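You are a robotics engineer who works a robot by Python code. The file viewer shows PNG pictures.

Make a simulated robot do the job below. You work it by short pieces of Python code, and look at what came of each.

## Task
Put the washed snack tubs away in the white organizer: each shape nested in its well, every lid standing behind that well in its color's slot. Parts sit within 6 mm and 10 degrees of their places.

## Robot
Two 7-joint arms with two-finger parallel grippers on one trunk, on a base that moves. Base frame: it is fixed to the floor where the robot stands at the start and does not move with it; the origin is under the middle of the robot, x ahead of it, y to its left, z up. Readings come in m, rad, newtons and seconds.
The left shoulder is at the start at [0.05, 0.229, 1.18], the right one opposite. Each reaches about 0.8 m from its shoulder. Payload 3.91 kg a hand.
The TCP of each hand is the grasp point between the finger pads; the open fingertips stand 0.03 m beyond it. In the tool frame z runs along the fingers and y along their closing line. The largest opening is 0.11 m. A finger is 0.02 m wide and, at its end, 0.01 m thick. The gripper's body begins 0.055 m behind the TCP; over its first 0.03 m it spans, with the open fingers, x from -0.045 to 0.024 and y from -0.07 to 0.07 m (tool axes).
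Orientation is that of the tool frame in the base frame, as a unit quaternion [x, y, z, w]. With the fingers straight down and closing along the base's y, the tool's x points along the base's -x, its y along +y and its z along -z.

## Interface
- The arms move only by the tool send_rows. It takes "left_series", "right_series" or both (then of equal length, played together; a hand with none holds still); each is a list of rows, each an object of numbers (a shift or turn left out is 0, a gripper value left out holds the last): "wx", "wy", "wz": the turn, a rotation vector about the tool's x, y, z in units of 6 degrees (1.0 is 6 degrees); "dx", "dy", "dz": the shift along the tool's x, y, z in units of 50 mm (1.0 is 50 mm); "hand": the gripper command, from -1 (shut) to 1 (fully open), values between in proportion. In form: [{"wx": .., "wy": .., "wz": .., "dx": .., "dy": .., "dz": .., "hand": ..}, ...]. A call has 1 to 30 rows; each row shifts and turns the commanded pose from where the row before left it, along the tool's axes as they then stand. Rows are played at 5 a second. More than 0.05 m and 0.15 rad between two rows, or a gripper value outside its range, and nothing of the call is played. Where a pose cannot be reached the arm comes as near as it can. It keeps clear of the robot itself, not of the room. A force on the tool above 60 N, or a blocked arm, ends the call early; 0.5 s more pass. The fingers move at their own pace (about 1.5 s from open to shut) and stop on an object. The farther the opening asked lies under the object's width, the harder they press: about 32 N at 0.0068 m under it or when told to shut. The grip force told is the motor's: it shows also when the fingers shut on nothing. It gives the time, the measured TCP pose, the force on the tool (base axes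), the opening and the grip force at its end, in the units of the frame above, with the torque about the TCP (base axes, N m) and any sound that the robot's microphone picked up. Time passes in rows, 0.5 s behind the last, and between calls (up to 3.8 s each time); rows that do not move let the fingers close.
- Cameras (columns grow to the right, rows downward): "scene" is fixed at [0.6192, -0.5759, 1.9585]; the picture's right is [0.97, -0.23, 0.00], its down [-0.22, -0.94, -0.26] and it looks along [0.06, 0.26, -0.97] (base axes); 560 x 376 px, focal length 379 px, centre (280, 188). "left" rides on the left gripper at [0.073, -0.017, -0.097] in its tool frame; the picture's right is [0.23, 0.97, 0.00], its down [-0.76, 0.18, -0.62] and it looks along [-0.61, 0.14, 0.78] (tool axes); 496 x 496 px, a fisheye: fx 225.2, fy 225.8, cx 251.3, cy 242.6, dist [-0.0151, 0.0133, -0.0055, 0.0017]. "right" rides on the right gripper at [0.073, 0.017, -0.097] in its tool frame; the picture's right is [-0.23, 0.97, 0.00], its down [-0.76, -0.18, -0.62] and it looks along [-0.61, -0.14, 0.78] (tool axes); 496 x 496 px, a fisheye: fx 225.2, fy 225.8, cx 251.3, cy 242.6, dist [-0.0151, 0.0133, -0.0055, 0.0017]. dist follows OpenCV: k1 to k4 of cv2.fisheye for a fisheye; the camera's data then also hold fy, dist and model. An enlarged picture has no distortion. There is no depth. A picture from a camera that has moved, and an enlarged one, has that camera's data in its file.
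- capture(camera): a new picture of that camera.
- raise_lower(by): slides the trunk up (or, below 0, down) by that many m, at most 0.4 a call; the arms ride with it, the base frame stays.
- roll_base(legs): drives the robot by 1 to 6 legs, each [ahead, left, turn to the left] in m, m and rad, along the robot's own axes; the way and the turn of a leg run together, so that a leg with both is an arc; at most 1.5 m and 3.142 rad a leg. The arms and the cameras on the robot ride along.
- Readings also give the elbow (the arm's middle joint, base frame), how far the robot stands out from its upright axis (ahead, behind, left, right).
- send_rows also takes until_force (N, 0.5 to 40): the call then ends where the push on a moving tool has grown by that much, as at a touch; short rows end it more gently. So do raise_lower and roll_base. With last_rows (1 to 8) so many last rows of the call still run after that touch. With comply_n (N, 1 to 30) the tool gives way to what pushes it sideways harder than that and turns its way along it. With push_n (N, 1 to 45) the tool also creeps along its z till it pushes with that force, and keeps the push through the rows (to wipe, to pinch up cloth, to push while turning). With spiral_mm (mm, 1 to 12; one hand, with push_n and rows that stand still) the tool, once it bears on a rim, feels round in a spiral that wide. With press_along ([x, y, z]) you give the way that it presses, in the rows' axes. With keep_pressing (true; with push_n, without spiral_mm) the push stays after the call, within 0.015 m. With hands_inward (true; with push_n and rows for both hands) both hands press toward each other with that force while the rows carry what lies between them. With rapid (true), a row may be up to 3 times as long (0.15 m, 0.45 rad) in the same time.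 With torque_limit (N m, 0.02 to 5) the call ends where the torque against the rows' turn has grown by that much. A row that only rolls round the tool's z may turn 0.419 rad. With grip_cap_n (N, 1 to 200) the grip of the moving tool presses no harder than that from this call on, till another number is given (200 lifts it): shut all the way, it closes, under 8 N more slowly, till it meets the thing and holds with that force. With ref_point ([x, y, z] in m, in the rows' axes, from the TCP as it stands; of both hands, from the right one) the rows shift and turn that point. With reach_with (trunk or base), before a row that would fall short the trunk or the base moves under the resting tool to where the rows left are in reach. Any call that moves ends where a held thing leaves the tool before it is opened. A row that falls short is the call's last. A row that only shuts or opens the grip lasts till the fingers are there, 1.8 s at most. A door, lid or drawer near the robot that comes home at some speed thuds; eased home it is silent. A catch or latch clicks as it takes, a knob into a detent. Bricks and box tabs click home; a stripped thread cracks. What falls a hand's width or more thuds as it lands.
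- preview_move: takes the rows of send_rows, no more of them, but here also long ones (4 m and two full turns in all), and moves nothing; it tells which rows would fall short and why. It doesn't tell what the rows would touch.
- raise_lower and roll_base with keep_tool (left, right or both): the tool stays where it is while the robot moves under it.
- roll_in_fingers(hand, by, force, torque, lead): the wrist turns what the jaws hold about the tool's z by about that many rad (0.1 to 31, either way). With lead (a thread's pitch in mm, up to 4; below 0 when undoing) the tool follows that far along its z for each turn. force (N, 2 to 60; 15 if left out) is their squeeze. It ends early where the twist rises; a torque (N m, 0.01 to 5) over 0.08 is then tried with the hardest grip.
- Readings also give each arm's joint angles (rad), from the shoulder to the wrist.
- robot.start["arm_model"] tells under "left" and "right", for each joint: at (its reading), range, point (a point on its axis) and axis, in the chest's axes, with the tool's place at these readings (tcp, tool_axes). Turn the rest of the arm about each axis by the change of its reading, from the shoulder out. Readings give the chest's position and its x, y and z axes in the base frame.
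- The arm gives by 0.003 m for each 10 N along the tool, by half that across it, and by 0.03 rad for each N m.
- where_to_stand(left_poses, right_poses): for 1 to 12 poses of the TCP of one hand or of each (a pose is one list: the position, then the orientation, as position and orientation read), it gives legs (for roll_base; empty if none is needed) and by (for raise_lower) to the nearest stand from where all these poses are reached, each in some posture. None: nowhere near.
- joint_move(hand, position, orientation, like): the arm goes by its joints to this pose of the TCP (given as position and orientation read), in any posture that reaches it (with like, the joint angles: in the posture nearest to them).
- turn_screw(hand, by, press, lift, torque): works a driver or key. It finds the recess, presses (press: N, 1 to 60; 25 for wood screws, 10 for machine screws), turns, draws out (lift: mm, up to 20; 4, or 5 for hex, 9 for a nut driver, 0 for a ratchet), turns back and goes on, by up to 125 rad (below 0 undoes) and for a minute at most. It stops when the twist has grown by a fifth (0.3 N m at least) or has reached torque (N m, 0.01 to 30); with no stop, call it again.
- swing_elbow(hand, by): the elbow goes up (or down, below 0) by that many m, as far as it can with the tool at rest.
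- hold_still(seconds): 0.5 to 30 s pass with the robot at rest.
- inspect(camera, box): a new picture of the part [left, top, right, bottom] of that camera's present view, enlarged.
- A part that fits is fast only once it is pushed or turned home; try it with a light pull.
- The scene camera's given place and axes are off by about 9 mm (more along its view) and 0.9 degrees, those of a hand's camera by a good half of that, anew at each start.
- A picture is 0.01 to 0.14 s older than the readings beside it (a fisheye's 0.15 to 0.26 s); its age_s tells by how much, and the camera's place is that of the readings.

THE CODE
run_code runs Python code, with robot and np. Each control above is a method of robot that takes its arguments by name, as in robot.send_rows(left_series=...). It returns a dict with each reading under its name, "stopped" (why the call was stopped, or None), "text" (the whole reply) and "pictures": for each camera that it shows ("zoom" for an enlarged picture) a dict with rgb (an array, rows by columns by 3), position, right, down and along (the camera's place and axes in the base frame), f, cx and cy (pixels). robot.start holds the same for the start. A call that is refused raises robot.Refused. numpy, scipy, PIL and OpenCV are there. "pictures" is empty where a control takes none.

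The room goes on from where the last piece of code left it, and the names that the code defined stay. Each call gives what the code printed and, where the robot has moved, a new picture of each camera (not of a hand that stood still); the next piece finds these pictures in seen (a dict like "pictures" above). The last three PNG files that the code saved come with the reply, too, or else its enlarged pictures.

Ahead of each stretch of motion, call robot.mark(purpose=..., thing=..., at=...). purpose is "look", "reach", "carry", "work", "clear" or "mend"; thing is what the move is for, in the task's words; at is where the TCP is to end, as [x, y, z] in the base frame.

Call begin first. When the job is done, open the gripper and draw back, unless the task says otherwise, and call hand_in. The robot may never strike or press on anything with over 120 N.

Request:
begin()

```text
The code runs in /workdir/runs/start0.
time_s: 0.0
left_position: [0.4162, -0.0268, 1.1268]
left_orientation: [-0.001, 1.0, 0.0, 0.0]
left_wrist_force: [-0.6, -0.5, -1.1]
left_moment: [0.02, 0.01, -0.02]
left_opening: 0.11
left_gripper_force: 0.0
left_joint angles: [1.813, 0.169, -1.431, 1.539, -1.333, 1.754, -1.733]
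left_elbow: [0.3508, 0.2603, 1.2568]
right_position: [0.1551, -0.4711, 1.1304]
right_orientation: [-0.001, 1.0, 0.0, -0.001]
right_wrist_force: [0.4, 0.0, -0.6]
right_moment: [0.02, -0.02, -0.02]
right_opening: 0.1101
right_gripper_force: 0.1
right_joint angles: [2.026, -0.075, 1.267, 2.251, 1.012, 1.529, 0.908]
right_elbow: [0.3267, -0.2228, 1.3235]
trunk travel left (down, up): [-0.4, 0.103]
robot x, y, heading: [-0.0018, -0.0011, 0.001]
stands out: [0.461, 0.295, 0.319, 0.542]
chest position: [0.0006, -0.0006, 1.1793]
chest axes: [[1.0, 0.0, 0.0], [0.0, 1.0, 0.0], [0.0, 0.0, 1.0]]
at 0 s; pictures: scene, right, left
```

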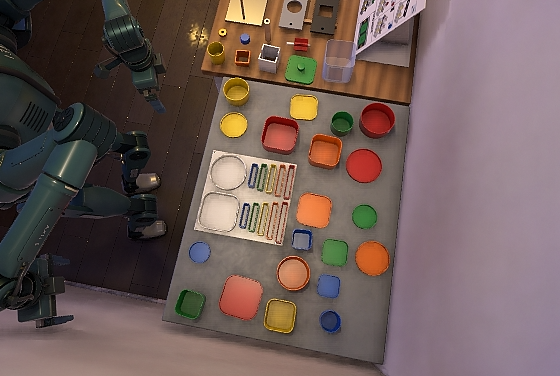

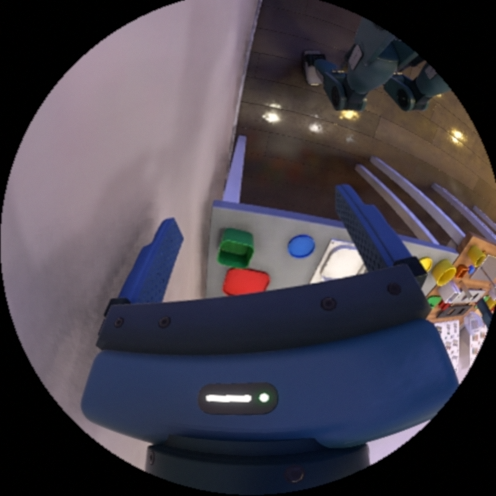

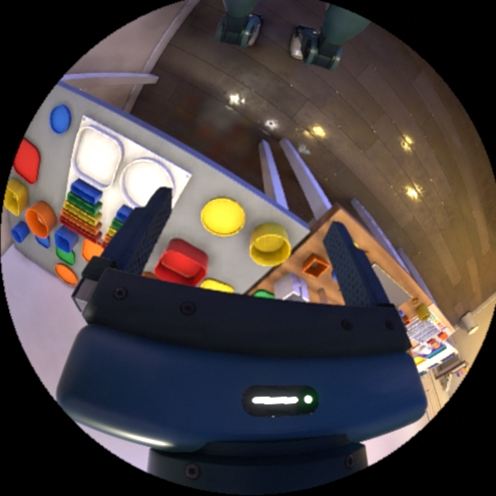

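```python
import json
print(robot.start.keys())
print(json.dumps(robot.start['arm_model'], default=lambda o: np.array(o).tolist())[:3500])
for k,v in robot.start['pictures'].items():
    print(k,{a:(b if a!='rgb' else b.shape) for a,b in v.items()})
from PIL import Image
r=robot.inspect(camera='scene', box=[150,60,430,370])
z=r['pictures']['zoom']
print({a:(b if a!='rgb' else b.shape) for a,b in z.items()})
r=robot.inspect(camera='scene', box=[185,140,310,255])
z=r['pictures']['zoom']
print({a:(b if a!='rgb' else b.shape) for a,b in z.items()})
```

```text
dict_keys(['stopped', 'text', 'time_s', 'left_position', 'left_orientation', 'left_wrist_force', 'left_moment', 'left_opening', 'left_gripper_force', 'left_joint angles', 'left_elbow', 'right_position', 'right_orientation', 'right_wrist_force', 'right_moment', 'right_opening', 'right_gripper_force', 'right_joint angles', 'right_elbow', 'trunk travel left (down, up)', 'robot x, y, heading', 'stands out', 'chest position', 'chest axes', 'pictures', 'arm_model'])
{"left": {"at": [1.81375, 0.1686, -1.43204, 1.53903, -1.33308, 1.75336, -1.73241], "range": [[-1.15192, 2.96706], [-0.40143, 2.56563], [-2.56563, 2.56563], [0.03491, 2.51327], [-2.86234, 2.86234], [-2.00713, 2.00713], [-3.00197, 3.00197]], "point": [[0.05, 0.1646, 0.0], [0.05, 0.229, 0.0], [0.139, 0.2446, 0.0221], [0.3492, 0.2615, 0.077], [0.3834, 0.1723, 0.0991], [0.4157, -0.0257, 0.1361], [0.4157, -0.0257, 0.0811]], "axis": [[0.0, -1.0, 0.0], [-0.2405, 0.0, 0.9706], [-0.9569, -0.1678, -0.2371], [0.2607, -0.1364, -0.9557], [-0.1583, 0.9705, -0.1817], [0.987, 0.161, -0.0002], [0.0002, 0.0001, 1.0]], "slides": [false, false, false, false, false, false, false], "tcp": [0.4157, -0.0257, -0.0539], "tool_axes": [[-1.0, 0.0, 0.0002], [0.0, 1.0, -0.0001], [-0.0002, -0.0001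, -1.0]]}, "right": {"at": [2.02545, -0.07592, 1.26676, 2.2506, 1.01229, 1.52908, 0.90757], "range": [[-1.15192, 2.96706], [-0.40143, 2.56563], [-2.56563, 2.56563], [0.03491, 2.51327], [-2.86234, 2.86234], [-2.00713, 2.00713], [-3.00197, 3.00197]], "point": [[0.05, -0.1646, 0.0], [0.05, -0.229, 0.0], [0.1333, -0.222, 0.0407], [0.3264, -0.2245, 0.1418], [0.2804, -0.3109, 0.1484], [0.155, -0.4716, 0.1399], [0.155, -0.4716, 0.0849]], "axis": [[0.0, -1.0, 0.0], [0.4392, 0.0, -0.8984], [0.8958, 0.0758, 0.4379], [0.4394, -0.2986, -0.8472], [-0.6149, -0.7875, -0.0415], [0.7882, -0.6155, 0.0002], [0.0, -0.0004, -1.0]], "slides": [false, false, false, false, false, false, false], "tcp": [0.155, -0.4716, -0.0501], "tool_axes": [[-1.0, -0.0002, 0.0], [-0.0002, 1.0, -0.0004], [0.0, -0.0004, -1.0]]}}
scene {'position': array([ 0.6192, -0.5759,  1.9585]), 'right': array([ 0.9735, -0.2287,  0.    ]), 'down': array([-0.2207, -0.9395, -0.262 ]), 'along': array([ 0.0599,  0.2551, -0.9651]), 'f': 378.9, 'cx': 280.0, 'cy': 188.0, 'age_s': 0.024, 'rgb': (376, 560, 3)}
right {'position': array([ 0.0823, -0.4537,  1.2276]), 'right': array([ 2.273e-01,  9.738e-01, -7.000e-04]), 'down': array([ 0.7617, -0.1773,  0.6232]), 'along': array([ 0.6067, -0.1422, -0.7821]), 'f': 225.2, 'cx': 251.3, 'cy': 242.6, 'fy': 225.8, 'dist': array([-0.0151,  0.0133, -0.0055,  0.0017]), 'model': 'fisheye', 'age_s': 0.26, 'rgb': (496, 496, 3)}
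left {'position': array([ 0.3448, -0.0425,  1.2235]), 'right': array([-0.227 ,  0.9739,  0.0018]), 'down': array([0.7622, 0.1766, 0.6227]), 'along': array([ 0.6062,  0.1427, -0.7824]), 'f': 225.2, 'cx': 251.3, 'cy': 242.6, 'fy': 225.8, 'dist': array([-0.0151,  0.0133, -0.0055,  0.0017]), 'model': 'fisheye', 'age_s': 0.24, 'rgb': (496, 496, 3)}
{'position': array([ 0.6192, -0.5759,  1.9585]), 'right': array([ 0.9735, -0.2287,  0.    ]), 'down': array([-0.2207, -0.9395, -0.262 ]), 'along': array([ 0.0599,  0.2551, -0.9651]), 'f': 459.5, 'cx': 267.9, 'cy': 155.3, 'age_s': 0.024, 'rgb': (376, 560, 3)}
{'position': array([ 0.6192, -0.5759,  1.9585]), 'right': array([ 0.9735, -0.2287,  0.    ]), 'down': array([-0.2207, -0.9395, -0.262 ]), 'along': array([ 0.0599,  0.2551, -0.9651]), 'f': 1238.7, 'cx': 386.3, 'cy': 156.9, 'age_s': 0.024, 'rgb': (376, 560, 3)}
at 0 s; pictures: 002_zoom.png, 003_zoom.png
```

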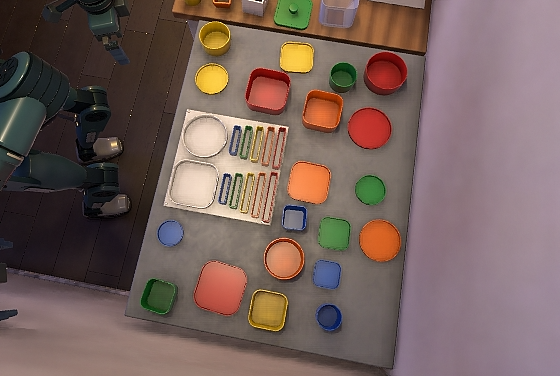

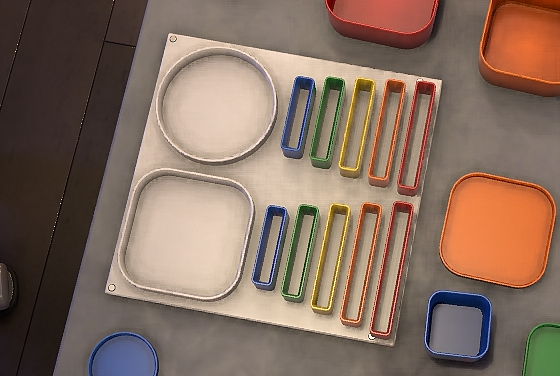

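```python
import cv2, pickle, os
Z={}
def zoom(cam,box,name=None):
    r=robot.inspect(camera=cam, box=box)
    z=r['pictures']['zoom']
    if name: Z[name]=z
    return z
# a mosaic of the scene camera at 5x
def mosaic(box,s=5,cam='scene'):
    x0,y0,x1,y1=box
    W,H=int((x1-x0)*s),int((y1-y0)*s)
    out=np.zeros((H,W,3),np.float32); wt=np.zeros((H,W),np.float32)
    tw,th=560/s,376/s
    ys=np.arange(y0,y1,th*0.85); xs=np.arange(x0,x1,tw*0.85)
    for yy in ys:
        for xx in xs:
            xx=min(xx,560-tw); yy=min(yy,376-th)
            z=zoom(cam,[float(xx),float(yy),float(xx+tw),float(yy+th)])
            # output px U -> scene px u=x0+U/s -> zoom px
            k=z['f']/378.9
            M=np.array([[k/s,0,z['cx']+k*(x0-280)],[0,k/s,z['cy']+k*(y0-188)]])
            im=cv2.warpAffine(z['rgb'].astype(np.float32),M,(W,H),flags=cv2.INTER_LINEAR|cv2.WARP_INVERSE_MAP)
            m=np.zeros((376,560),np.float32); m[3:-3,3:-3]=1
            m=cv2.warpAffine(m,M,(W,H),flags=cv2.INTER_NEAREST|cv2.WARP_INVERSE_MAP)
            out+=im*m[...,None]; wt+=m
    out/=np.maximum(wt,1e-6)[...,None]
    p=dict(robot.start['pictures']['scene']); p['rgb']=out.clip(0,255).astype(np.uint8); p['f']=378.9*s; p['cx']=(280-x0)*s; p['cy']=(188-y0)*s
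    return p
M0=mosaic([155,65,415,365],5)
Image.fromarray(M0['rgb']).save('m0.png')
Image.fromarray(M0['rgb'][:800]).save('m0a.png')
Image.fromarray(M0['rgb'][700:]).save('m0b.png')
print(M0['rgb'].shape)
```

```text
(1500, 1300, 3)
at 0 s; pictures: m0.png, m0a.png, m0b.png
```

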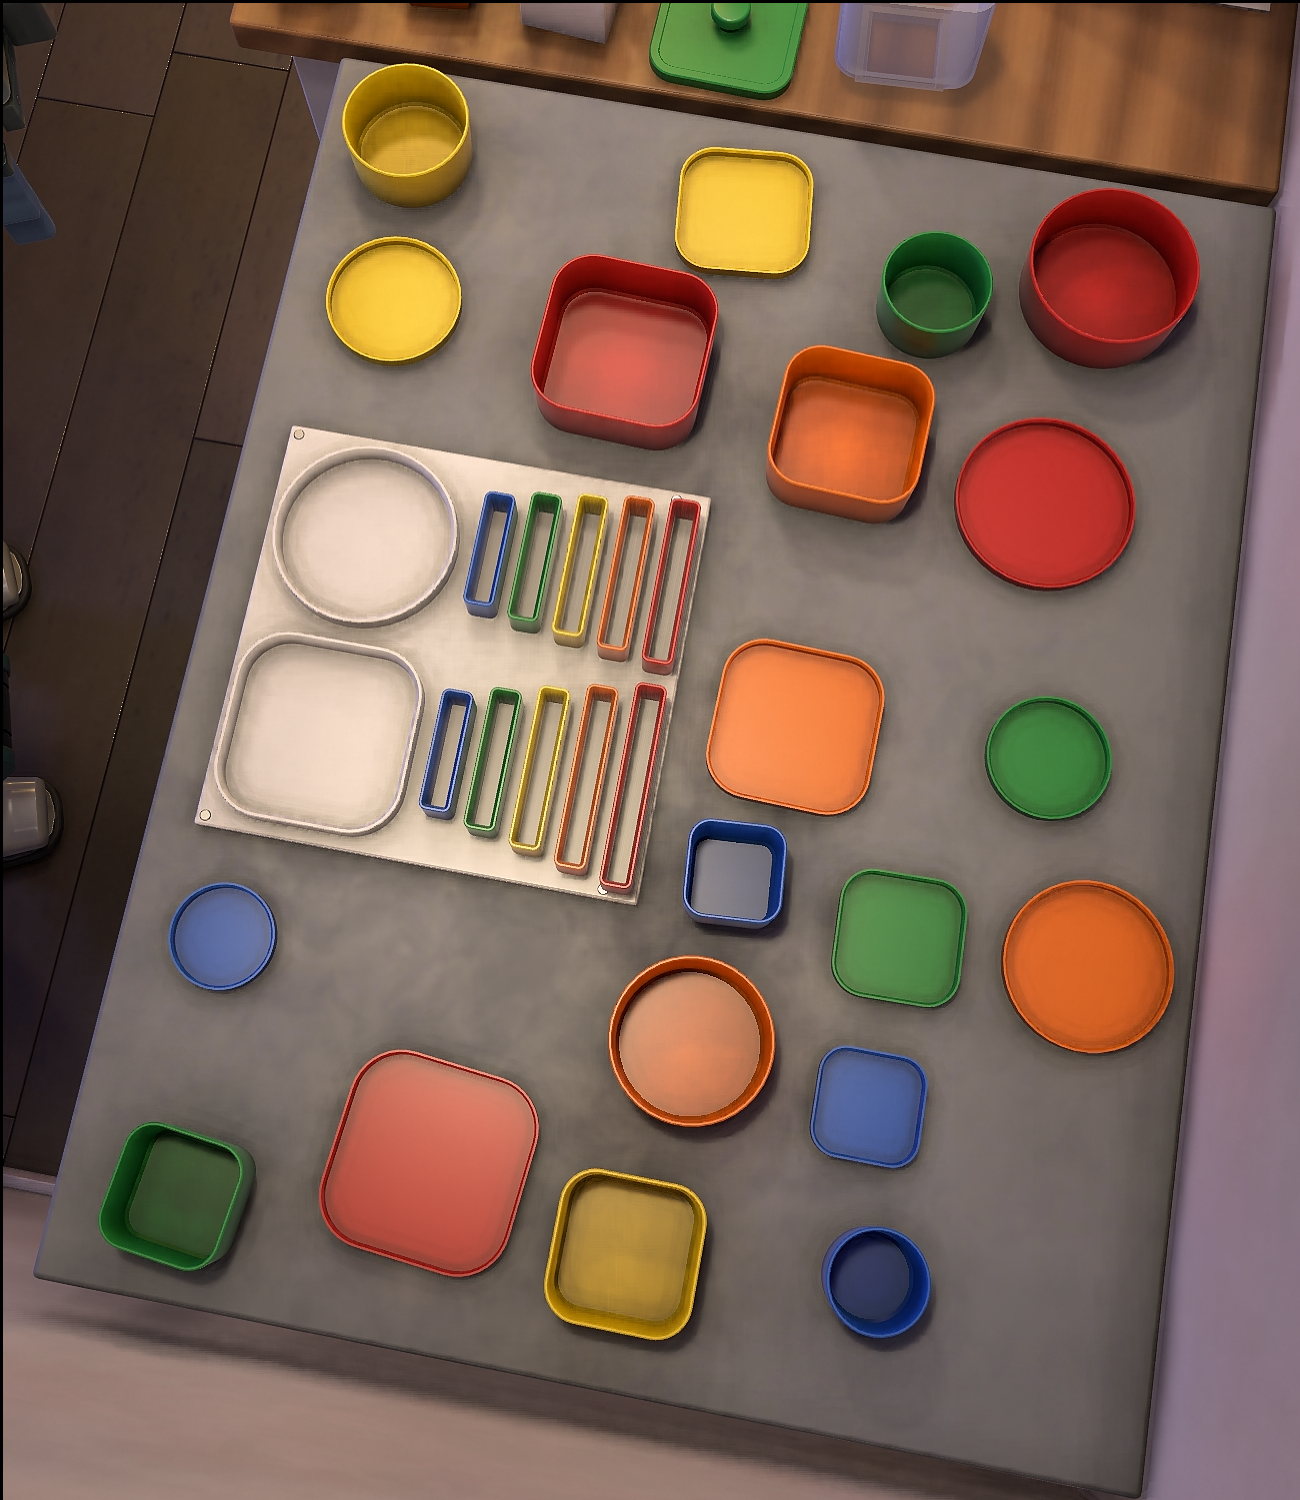

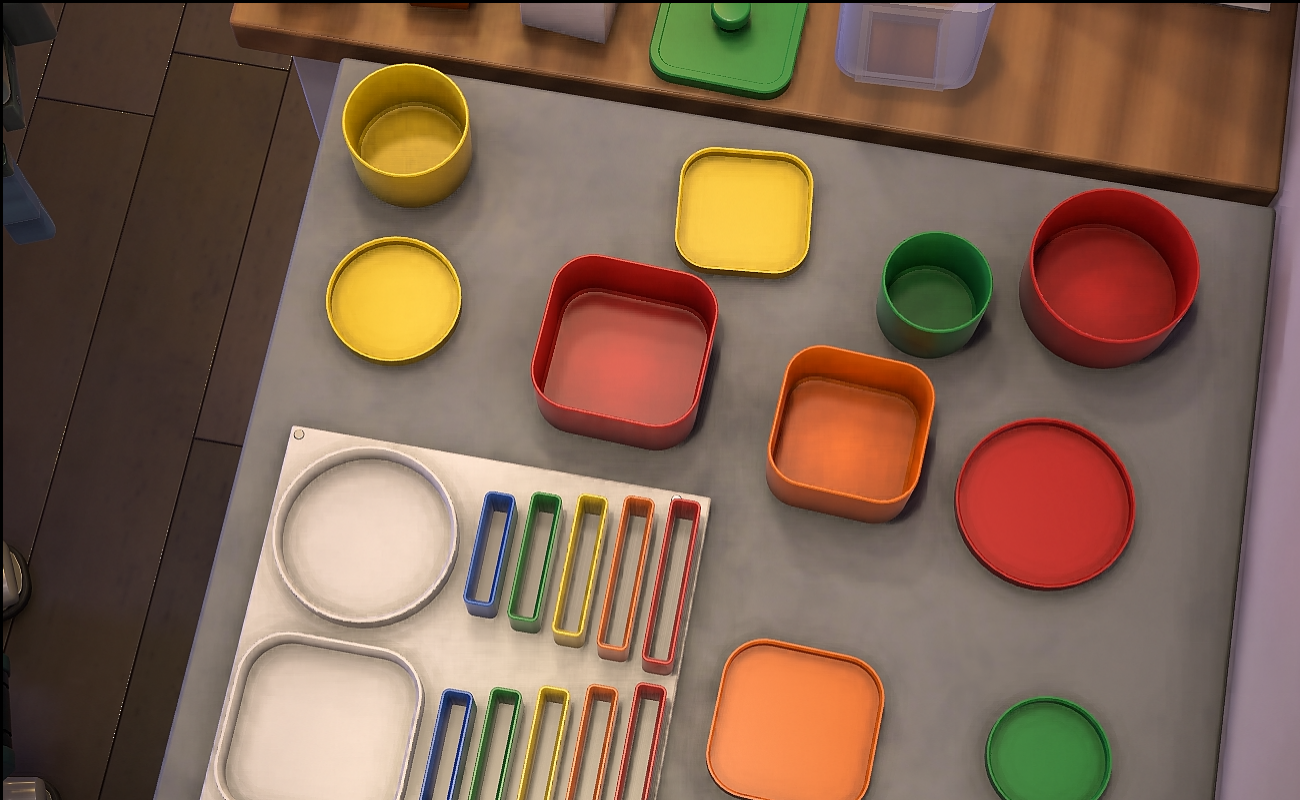

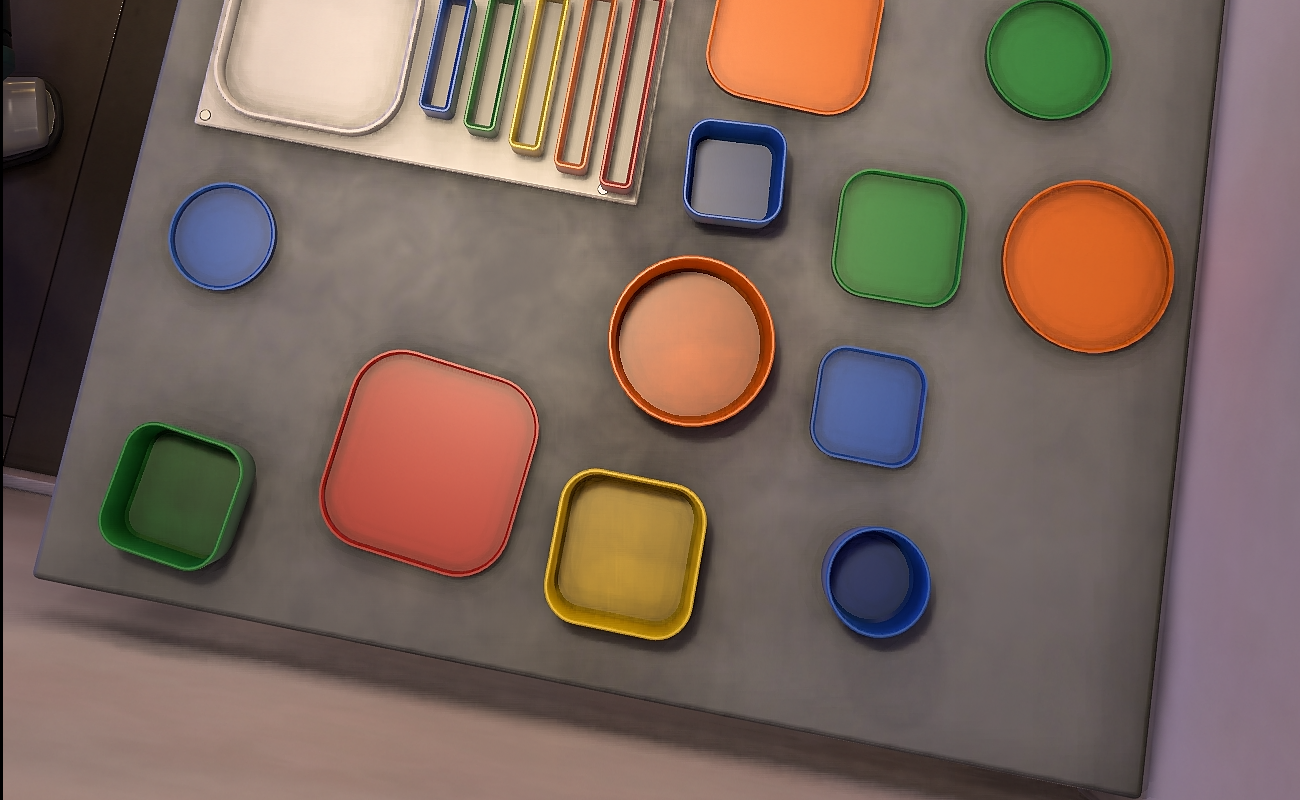

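```python
a=zoom('left',[50,100,200,250],'L1')
b=zoom('left',[140,170,320,310],'L2')
c=zoom('right',[200,190,380,310],'R1')
for k in ['L1','L2','R1']:
    print(k,{a:(b if a!='rgb' else b.shape) for a,b in Z[k].items()})
    Image.fromarray(Z[k]['rgb']).resize((992,992),Image.BICUBIC).save(k+'.png')
```

```text
L1 {'position': array([ 0.3448, -0.0425,  1.2235]), 'right': array([-0.227 ,  0.9739,  0.0018]), 'down': array([0.7622, 0.1766, 0.6227]), 'along': array([ 0.6062,  0.1427, -0.7824]), 'f': 361.4, 'cx': 579.7, 'cy': 444.4, 'age_s': 0.24, 'rgb': (496, 496, 3)}
L2 {'position': array([ 0.3448, -0.0425,  1.2235]), 'right': array([-0.227 ,  0.9739,  0.0018]), 'down': array([0.7622, 0.1766, 0.6227]), 'along': array([ 0.6062,  0.1427, -0.7824]), 'f': 556.7, 'cx': 313.5, 'cy': 255.7, 'age_s': 0.24, 'rgb': (496, 496, 3)}
R1 {'position': array([ 0.0823, -0.4537,  1.2276]), 'right': array([ 2.273e-01,  9.738e-01, -7.000e-04]), 'down': array([ 0.7617, -0.1773,  0.6232]), 'along': array([ 0.6067, -0.1422, -0.7821]), 'f': 545.3, 'cx': 130.4, 'cy': 225.7, 'age_s': 0.26, 'rgb': (496, 496, 3)}
at 0 s; pictures: L1.png, L2.png, R1.png
```

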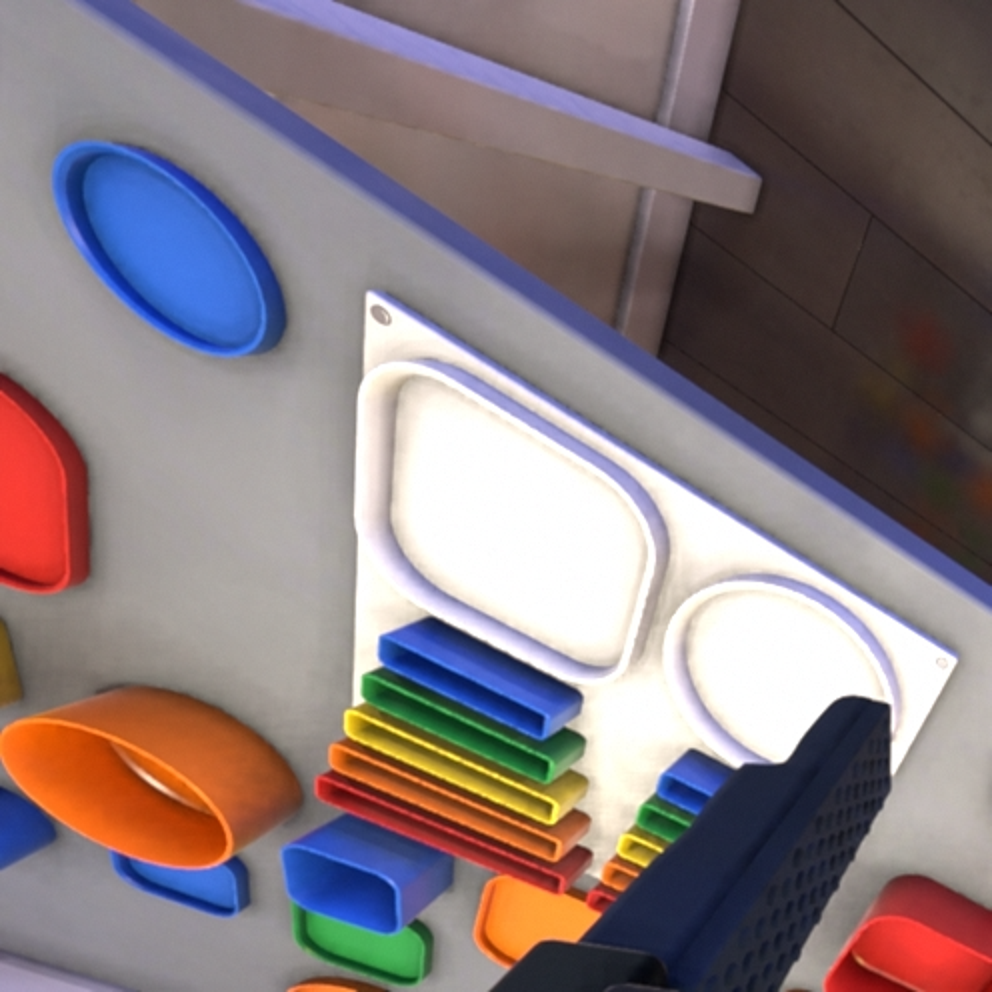

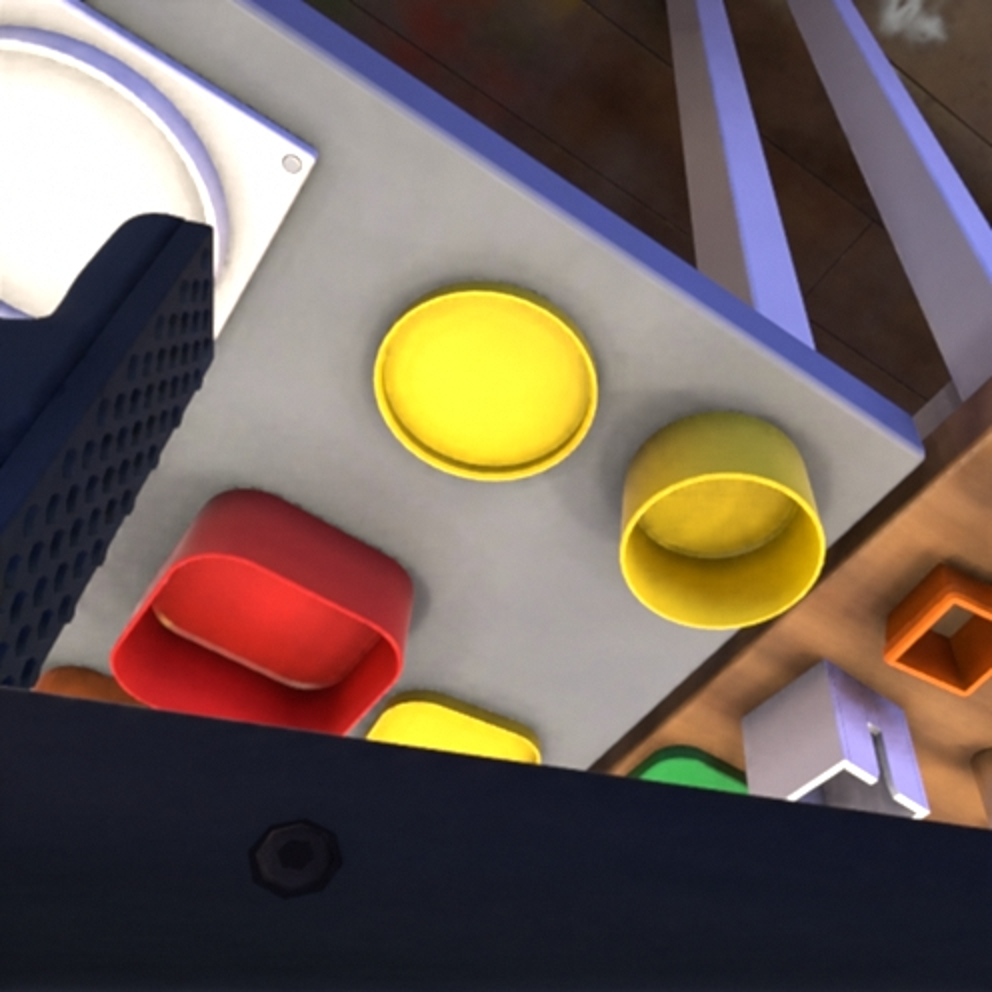

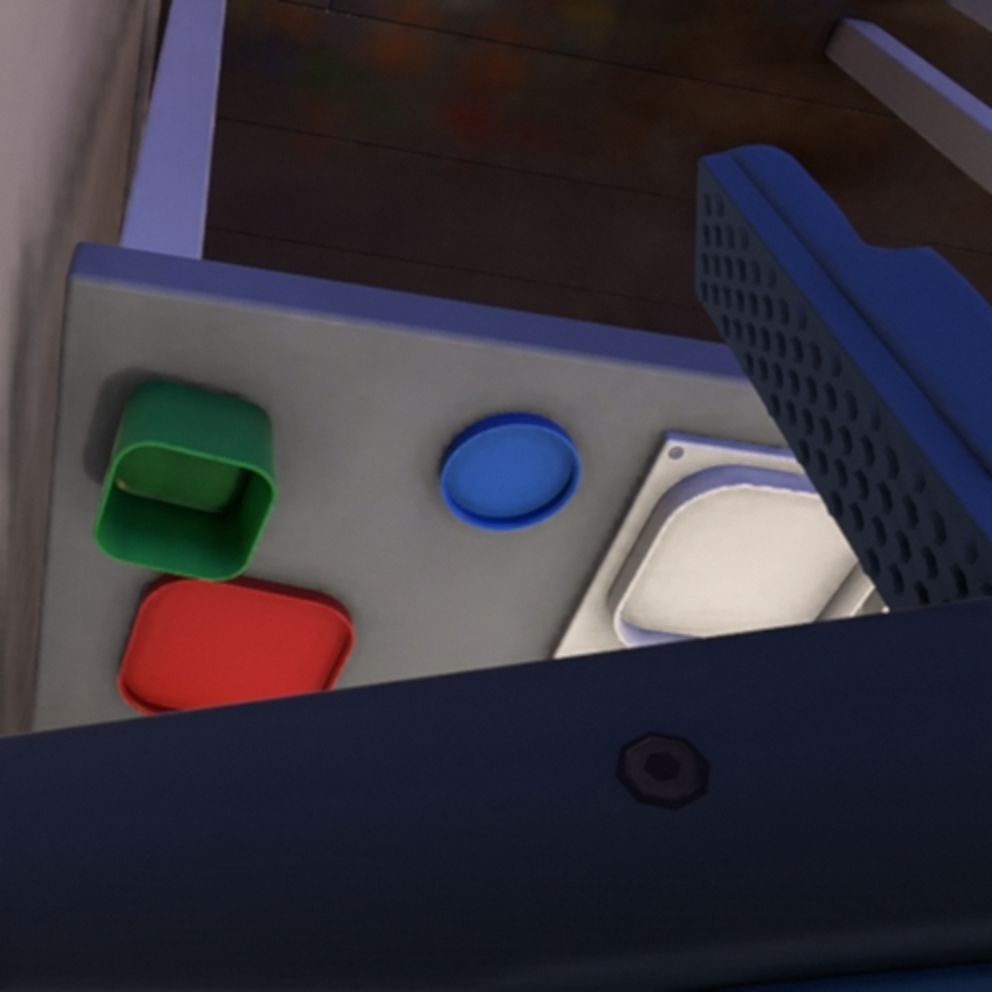

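```python
from scipy.spatial.transform import Rotation as Rot
from scipy.optimize import least_squares
np.set_printoptions(precision=4,suppress=True,linewidth=160)
def camR(p):
    R=np.array([p['right'],p['down'],p['along']],float).T
    u,s,vt=np.linalg.svd(R); return u@vt
def ray(p,u,v):
    x=(u-p['cx'])/p['f']; y=(v-p['cy'])/p.get('fy',p['f'])
    if p.get('model')=='fisheye':
        td=np.hypot(x,y); k=p['dist']; t=td
        for i in range(10):
            t=td/(1+k[0]*t**2+k[1]*t**4+k[2]*t**6+k[3]*t**8)
        d=np.array([np.sin(t)*x/max(td,1e-9),np.sin(t)*y/max(td,1e-9),np.cos(t)])
    else: d=np.array([x,y,1.])
    d=camR(p)@d
    return np.array(p['position'],float),d/np.linalg.norm(d)
def proj(p,P):
    P=np.atleast_2d(P); c=(P-p['position'])@camR(p)
    if p.get('model')=='fisheye':
        r=np.hypot(c[:,0],c[:,1]); t=np.arctan2(r,c[:,2]); k=p['dist']
        td=t*(1+k[0]*t**2+k[1]*t**4+k[2]*t**6+k[3]*t**8)
        return np.c_[p['cx']+p['f']*td*c[:,0]/r,p['cy']+p['fy']*td*c[:,1]/r]
    return np.c_[p['cx']+p['f']*c[:,0]/c[:,2],p['cy']+p['f']*c[:,1]/c[:,2]]
def onz(p,u,v,z):
    o,d=ray(p,u,v); return o+d*(z-o[2])/d[2]
def tri(rs):
    A=np.zeros((3,3));b=np.zeros(3)
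    for o,d in rs:
        m=np.eye(3)-np.outer(d,d);A+=m;b+=m@o
    P=np.linalg.solve(A,b)
    return P,[round(float(np.linalg.norm(np.cross(P-o,d))),4) for o,d in rs]
L1,L2,R1=Z['L1'],Z['L2'],Z['R1']
print(tri([ray(M0,299,434),ray(L2,291.5/2,163/2)]))
print(tri([ray(M0,299,434),ray(L1,941/2,662/2)]))
print(tri([ray(M0,205,815),ray(L1,381/2,315/2)]))
print(tri([ray(M0,205,815),ray(R1,676/2,453/2)]))
print(tri([ray(L1,381/2,315/2),ray(R1,676/2,453/2)]))
print(tri([ray(M0,341,60),ray(L2,924/2,458/2)]))
print(tri([ray(M0,34,1277),ray(R1,70/2,279/2)]))
print('blue lid',tri([ray(M0,223,936),ray(R1,510/2,476/2)]))
print('yellow lid',tri([ray(M0,394,299),ray(L2,486/2,384/2)]))
print('yellow tub',tri([ray(M0,406,120),ray(L2,722/2,550/2)]))
```

```text
(array([ 0.5154, -0.1215,  0.8438]), [0.0016, 0.0016])
(array([ 0.5153, -0.1217,  0.8439]), [0.0018, 0.0018])
(array([ 0.4178, -0.3461,  0.8516]), [0.0017, 0.0017])
(array([ 0.4188, -0.344 ,  0.8488]), [0.0009, 0.0009])
(array([ 0.4153, -0.3446,  0.8536]), [0.0006, 0.0006])
(array([0.5925, 0.1472, 0.8261]), [0.0029, 0.0029])
(array([ 0.2792, -0.5784,  0.8398]), [0.0006, 0.0006])
blue lid (array([ 0.4166, -0.4164,  0.8475]), [0.0005, 0.0005])
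yellow lid (array([ 0.5921, -0.0423,  0.8389]), [0.0007, 0.0007])
yellow tub (array([0.6257, 0.0628, 0.8741]), [0.0012, 0.0012])
at 0 s; pictures: none, as the robot has not moved
```

```python
TH=np.radians(-23.4)
def T2B(u,v,th=None):
    th=TH if th is None else th
    return np.array([u*np.cos(th)-v*np.sin(th),u*np.sin(th)+v*np.cos(th)])
def B2T(x,y,th=None):
    th=TH if th is None else th
    return np.array([x*np.cos(th)+y*np.sin(th),-x*np.sin(th)+y*np.cos(th)])
def rect(p,z,u0,u1,v0,v1,res=0.0007,grid=0.05):
    us=np.arange(u0,u1,res); vs=np.arange(v1,v0,-res)
    U,V=np.meshgrid(us,vs)
    X,Y=T2B(U.ravel(),V.ravel())
    q=proj(p,np.c_[X,Y,np.full(X.shape,z)]).astype(np.float32)
    im=cv2.remap(p['rgb'],q[:,0].reshape(U.shape),q[:,1].reshape(U.shape),cv2.INTER_CUBIC).copy()
    if grid:
        for u in np.arange(np.ceil(u0/grid)*grid,u1,grid):
            x=int(round((u-u0)/res)); cv2.line(im,(x,0),(x,12),(255,255,255),1); cv2.putText(im,'%.2f'%u,(x-15,26),0,0.4,(255,255,255),1)
        for v in np.arange(np.ceil(v0/grid)*grid,v1,grid):
            y=int(round((v1-v)/res)); cv2.line(im,(0,y),(12,y),(255,255,255),1); cv2.putText(im,'%.2f'%v,(14,y+4),0,0.4,(255,255,255),1)
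    return im
Image.fromarray(rect(M0,0.845,0.42,1.2,-0.47,0.45)).save('rect.png')
zoom('left',[55,170,125,245],'L3')
zoom('left',[80,175,190,290],'L4')
for k in ['L3','L4']:
    Image.fromarray(Z[k]['rgb']).resize((992,992),Image.BICUBIC).save(k+'.png')
```

```text
at 0 s; pictures: rect.png, L3.png, L4.png
```

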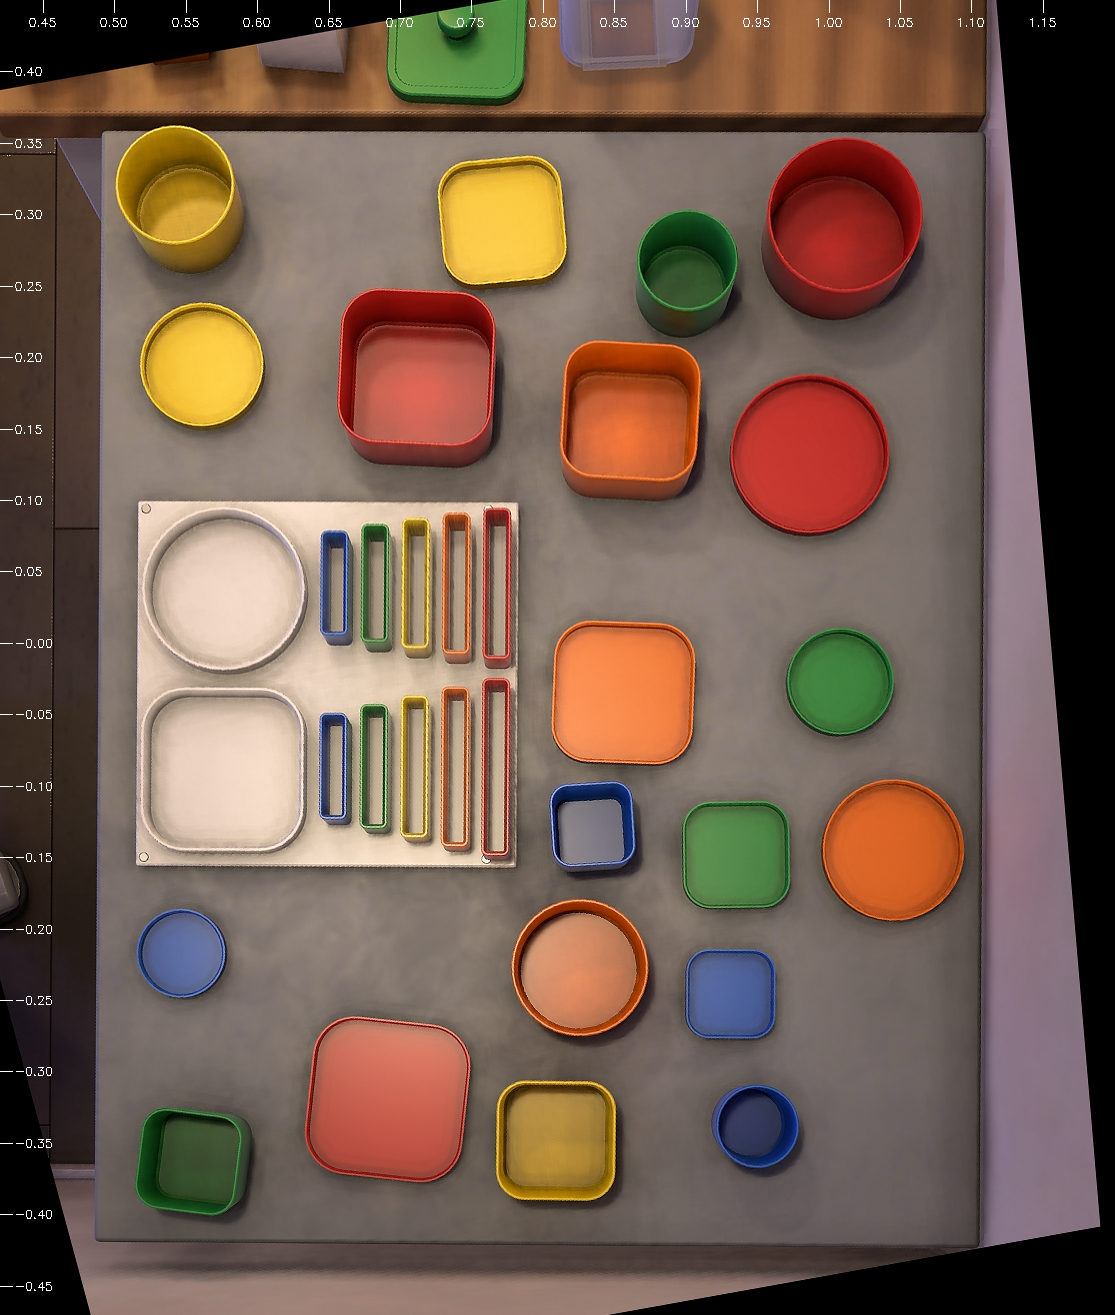

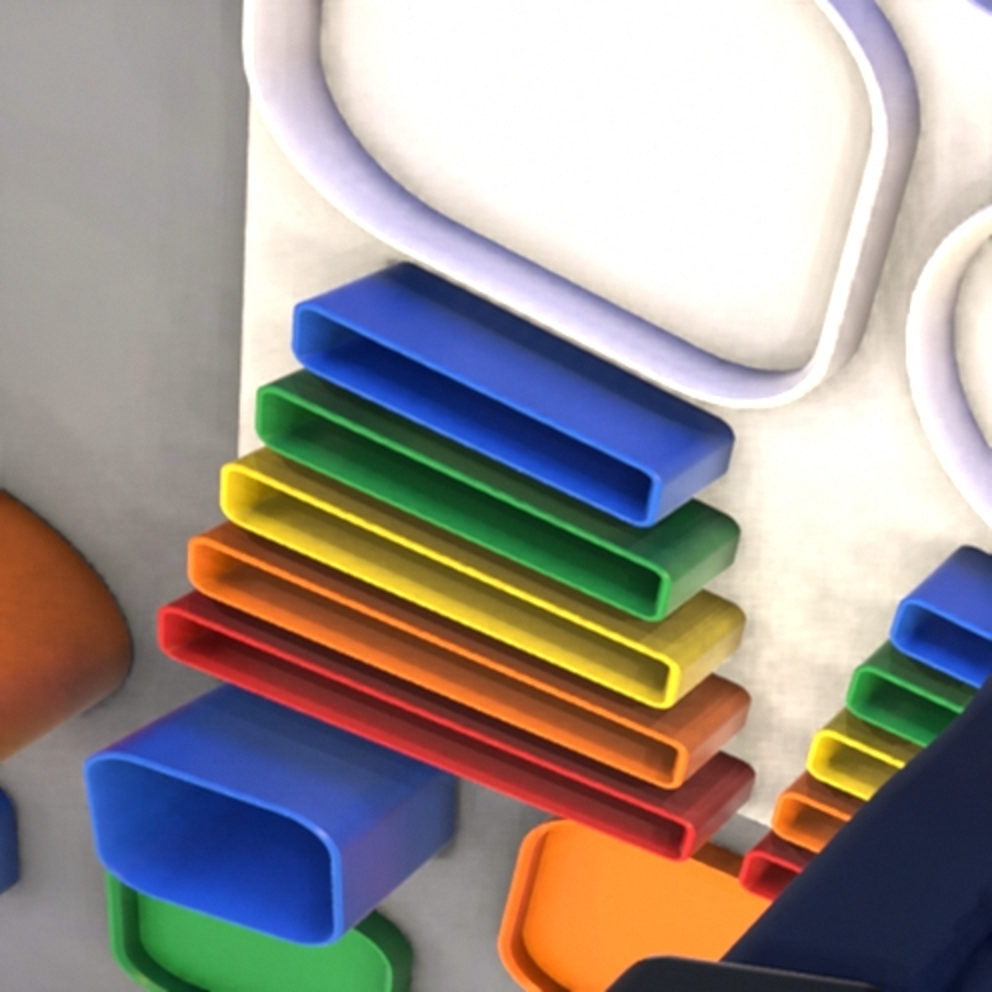

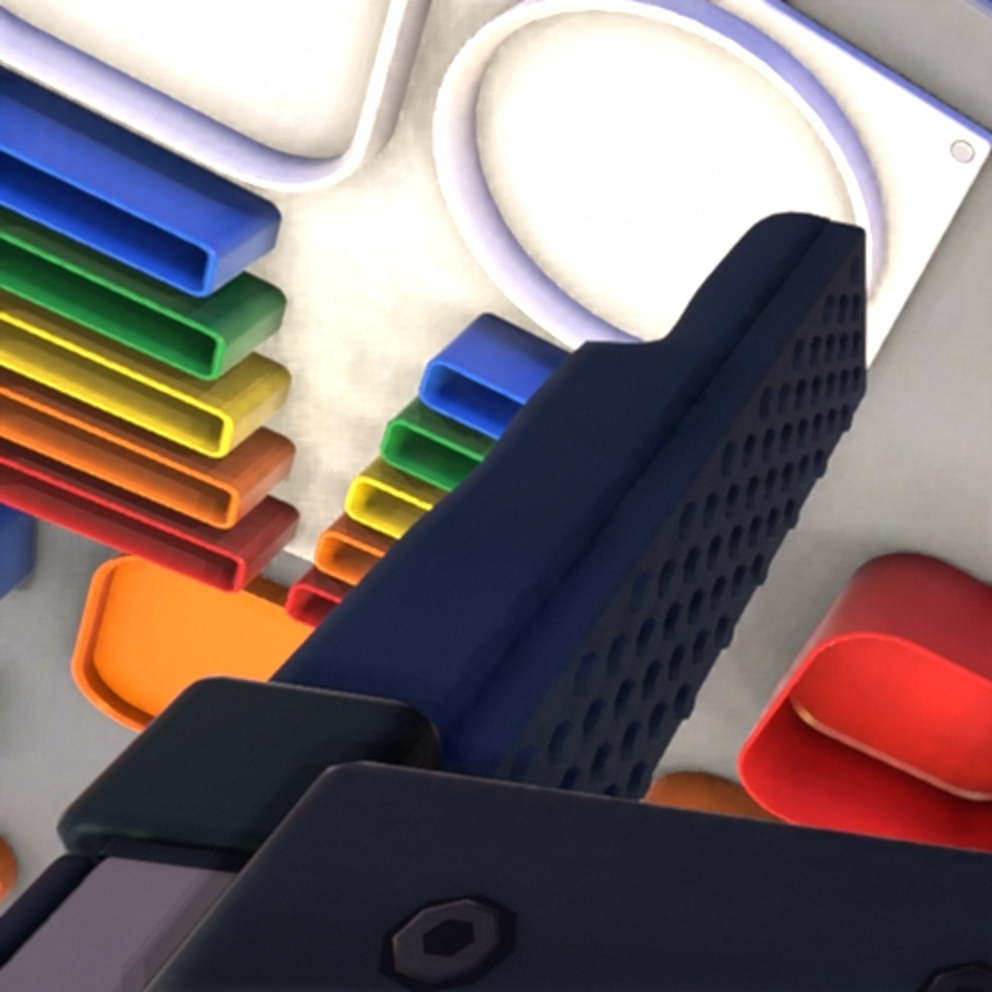

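```python
src=r'''
from scipy.ndimage import map_coordinates, gaussian_filter1d
from scipy.spatial import ConvexHull
from scipy.sparse import lil_matrix
COL=['blue','green','yellow','orange','red']
HUE={'blue':(222,22),'green':(135,32),'yellow':(49,11),'orange':(23,12),'red':(0,12)}
NS=96
def outline(a,b,rc,n=NS):
    # rounded rectangle, half sizes a (x), b (y); fixed parametrisation
    pts=[];k=n//8
    for q in range(4):
        sx,sy=[(1,1),(-1,1),(-1,-1),(1,-1)][q]
        c=np.array([sx*(a-rc),sy*(b-rc)])
        t=q*np.pi/2+np.arange(k+1)/k*np.pi/2
        arc=c+rc*np.c_[np.cos(t),np.sin(t)]
        sx2,sy2=[(1,1),(-1,1),(-1,-1),(1,-1)][(q+1)%4]
        nx=np.array([sx2*(a-rc),sy2*(b-rc)])+rc*np.array([np.cos(t[-1]),np.sin(t[-1])])
        s=(np.arange(1,k)/k)[:,None]
        pts+= [arc,arc[-1]*(1-s)+nx*s]
    return np.vstack(pts)
def circle(a,n=NS):
    t=np.arange(n)/n*2*np.pi; return a*np.c_[np.cos(t),np.sin(t)]
def Rz(a): return np.array([[np.cos(a),-np.sin(a),0],[np.sin(a),np.cos(a),0],[0,0,1]])
def model(name,G):
    kind,sh,col=name.split('_'); i=COL.index(col)
    if kind=='slot':
        o=outline(G['sw'],G['sl0']+i*G['sld'],0.004)+np.array([G['su0']+i*G['sud'],G['sv']*(1 if sh=='r' else -1)])
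        P=np.vstack([np.c_[o,np.full(len(o),G['zt']+G['sh'])],np.c_[o,np.full(len(o),G['zt']+G['ph'])]])
        return P@Rz(G['oyaw']).T+np.array([G['ox'],G['oy'],0])
    a=G[kind+'a0']+i*G[kind+'ad']
    h=G['lidh'] if kind=='lid' else G['tubh%d'%i]
    ab=a-(G['taper'] if kind=='tub' else 0)
    if sh=='r': o=circle(a);ob=circle(ab);yaw=0
    else:
        rc=G[kind+'rc0']+i*G[kind+'rcd']; o=outline(a,a,rc);ob=outline(ab,ab,rc);yaw=G[name+'.yaw']
    P=np.vstack([np.c_[o,np.full(len(o),G['zt']+h)],np.c_[ob,np.full(len(o),G['zt'])]])
    return P@Rz(yaw).T+np.array([G[name+'.x'],G[name+'.y'],0])
def corr(p,cam,G):
    q=dict(p); R=camR(p)
    dt=np.array([G[cam+'.t%d'%i] for i in range(3)]); dr=np.array([G[cam+'.r%d'%i] for i in range(3)])
    pos=np.array(p['position'])+R@dt
    R=R@Rot.from_rotvec(dr).as_matrix()
    v=p.get('view')
    if v is not None and (v+'.r0') in G:
        R=Rot.from_rotvec([G[v+'.r%d'%i] for i in range(3)]).as_matrix()@R
        pos=pos+np.array([G[v+'.t%d'%i] for i in range(3)])
    q['position']=pos
    q['right'],q['down'],q['along']=R.T
    return q
def hue_sat(c):
    c=np.clip(c,0,255).astype(np.float32).reshape(-1,1,3)/255
    h=cv2.cvtColor(c,cv2.COLOR_RGB2HSV).reshape(-1,3); return h[:,0],h[:,1],h[:,2]
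def edges(p,q,P,col,rng,loose=False):
    # p: picture, q: corrected camera, P: model points ; returns idx, point, normal
    c=(P-q['position'])@camR(q)
    if q.get('model')!='fisheye' and c[:,2].min()<0.02: return None
    uv=proj(q,P); H,W=p['rgb'].shape[:2]
    if uv[:,0].max()<0 or uv[:,1].max()<0 or uv[:,0].min()>W or uv[:,1].min()>H: return None
    hull=ConvexHull(uv); eq=hull.equations
    d=uv@eq[:,:2].T+eq[:,2]; j=d.argmax(1); dm=d.max(1)
    idx=np.where(dm>-0.15)[0]
    n=len(P)//2
    base=(idx//n)*n; tg=uv[base+(idx%n+1)%n]-uv[base+(idx%n-1)%n]
    nr=np.c_[tg[:,1],-tg[:,0]]; nr/=np.linalg.norm(nr,axis=1)[:,None]+1e-9
    nr*=np.sign((nr*eq[j[idx],:2]).sum(1))[:,None]
    s=np.arange(-rng-4,rng+4.01,0.5)
    S=uv[idx][:,None,:]+s[None,:,None]*nr[:,None,:]
    ok=(S[...,0].min(1)>1)&(S[...,1].min(1)>1)&(S[...,0].max(1)<W-2)&(S[...,1].max(1)<H-2)
    if 'f32' not in p: p['f32']=p['rgb'].astype(np.float32)
    prof=cv2.remap(p['f32'],(S[...,0]).astype(np.float32),(S[...,1]).astype(np.float32),cv2.INTER_LINEAR)
    out=[]
    h0,dh=HUE[col]
    ref=cv2.cvtColor(np.array([[[h0,1,1]]],np.float32),cv2.COLOR_HSV2RGB).ravel(); ref=ref-ref.mean(); ref/=np.linalg.norm(ref)
    for k in np.where(ok)[0]:
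        pr=prof[k]; ch=(pr-pr.mean(1,keepdims=True))@ref
        g=-gaussian_filter1d(ch,1.5,order=1)
        m=g[8:-8].argmax()+8
        if m<=8 or m>=len(s)-9 or g[m]<1.5: continue
        hi,si,vi=hue_sat(np.array([pr[m-5],pr[m+8]]))
        if abs((hi[0]-h0+180)%360-180)>dh or si[0]<0.33 or si[1]>0.33 or vi[1]<0.17: continue
        off=0.5*(g[m-1]-g[m+1])/(g[m-1]-2*g[m]+g[m+1]-1e-9)
        out.append((idx[k],*(uv[idx[k]]+(s[m]+0.5*off)*nr[k]),*nr[k]))
    return np.array(out) if len(out)>=6 else None
'''
exec(src); open('lib1.py','w').write(src)
G={'zt':0.838,'lidh':0.010,'lida0':0.031,'lidad':0.006,'tuba0':0.028,'tubad':0.006,'taper':0.0,
   'lidrc0':0.016,'lidrcd':0.003,'tubrc0':0.013,'tubrcd':0.003,'sw':0.0095,'sl0':0.036,'sld':0.006,'su0':0.0,'sud':0.028,'sv':0.063,'sh':0.03,'ph':0.004,'oyaw':TH-0.003}
for i in range(5): G['tubh%d'%i]=0.052
for c in ['scene','left','right']:
    for i in range(3): G[c+'.t%d'%i]=0.;G[c+'.r%d'%i]=0.
px={'tub_r_yellow':(406,120,0),'lid_r_yellow':(394,299,0),'lid_s_yellow':(744,210,5),'tub_s_red':(625,341,0),'tub_r_green':(936,282,0),'tub_r_red':(1114,264,0),
'tub_s_orange':(852,426,0),'lid_r_red':(1045,503,0),'lid_s_orange':(795,726,0),'lid_r_green':(1049,757,0),'tub_s_blue':(736,871,2),'lid_s_green':(899,937,0),'lid_r_orange':(1089,966,0),
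'tub_r_orange':(692,1041,0),'lid_s_blue':(869,1107,0),'tub_r_blue':(878,1282,0),'tub_s_yellow':(625,1254,0),'lid_s_red':(429,1163,-6),'tub_s_green':(174,1196,-6),'lid_r_blue':(223,936,0)}
for n,(u,v,yw) in px.items():
    P=onz(M0,u,v,G['zt']+(0.052 if n[:3]=='tub' else 0.01)); G[n+'.x'],G[n+'.y']=P[:2]; G[n+'.yaw']=TH+np.radians(yw)
a=onz(M0,491,550,0.868); b=onz(M0,447,750,0.868); G['ox'],G['oy']=((a+b)/2)[:2]; print(np.linalg.norm(a-b))
OBJ=list(px); SL=['slot_%s_%s'%(s,c) for s in 'rs' for c in COL]
def draw(p,cam,names,fn=None,s=1,G_=None):
    G_=G_ or G
    im=cv2.resize(p['rgb'],None,fx=s,fy=s,interpolation=cv2.INTER_CUBIC).copy(); q=corr(p,cam,G_)
    for n in names:
        P=model(n,G_) if isinstance(n,str) else n
        if q.get('model')!='fisheye' and ((P-q['position'])@camR(q))[:,2].min()<0.02: continue
        uv=(proj(q,P)+0.5)*s-0.5
        k=len(uv)//2
        for part,c in ((uv[:k],(255,255,255)),(uv[k:],(0,255,255))):
            for x,y in part[::2]:
                if abs(x)<5000 and abs(y)<5000: cv2.circle(im,(int(round(x*16)),int(round(y*16))),12,c,-1,cv2.LINE_AA,4)
    if fn: Image.fromarray(im).save(fn)
    return im
draw(M0,'scene',OBJ+SL,'d.png');
```

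```text
0.12463395865318
at 0 s; pictures: d.png
```

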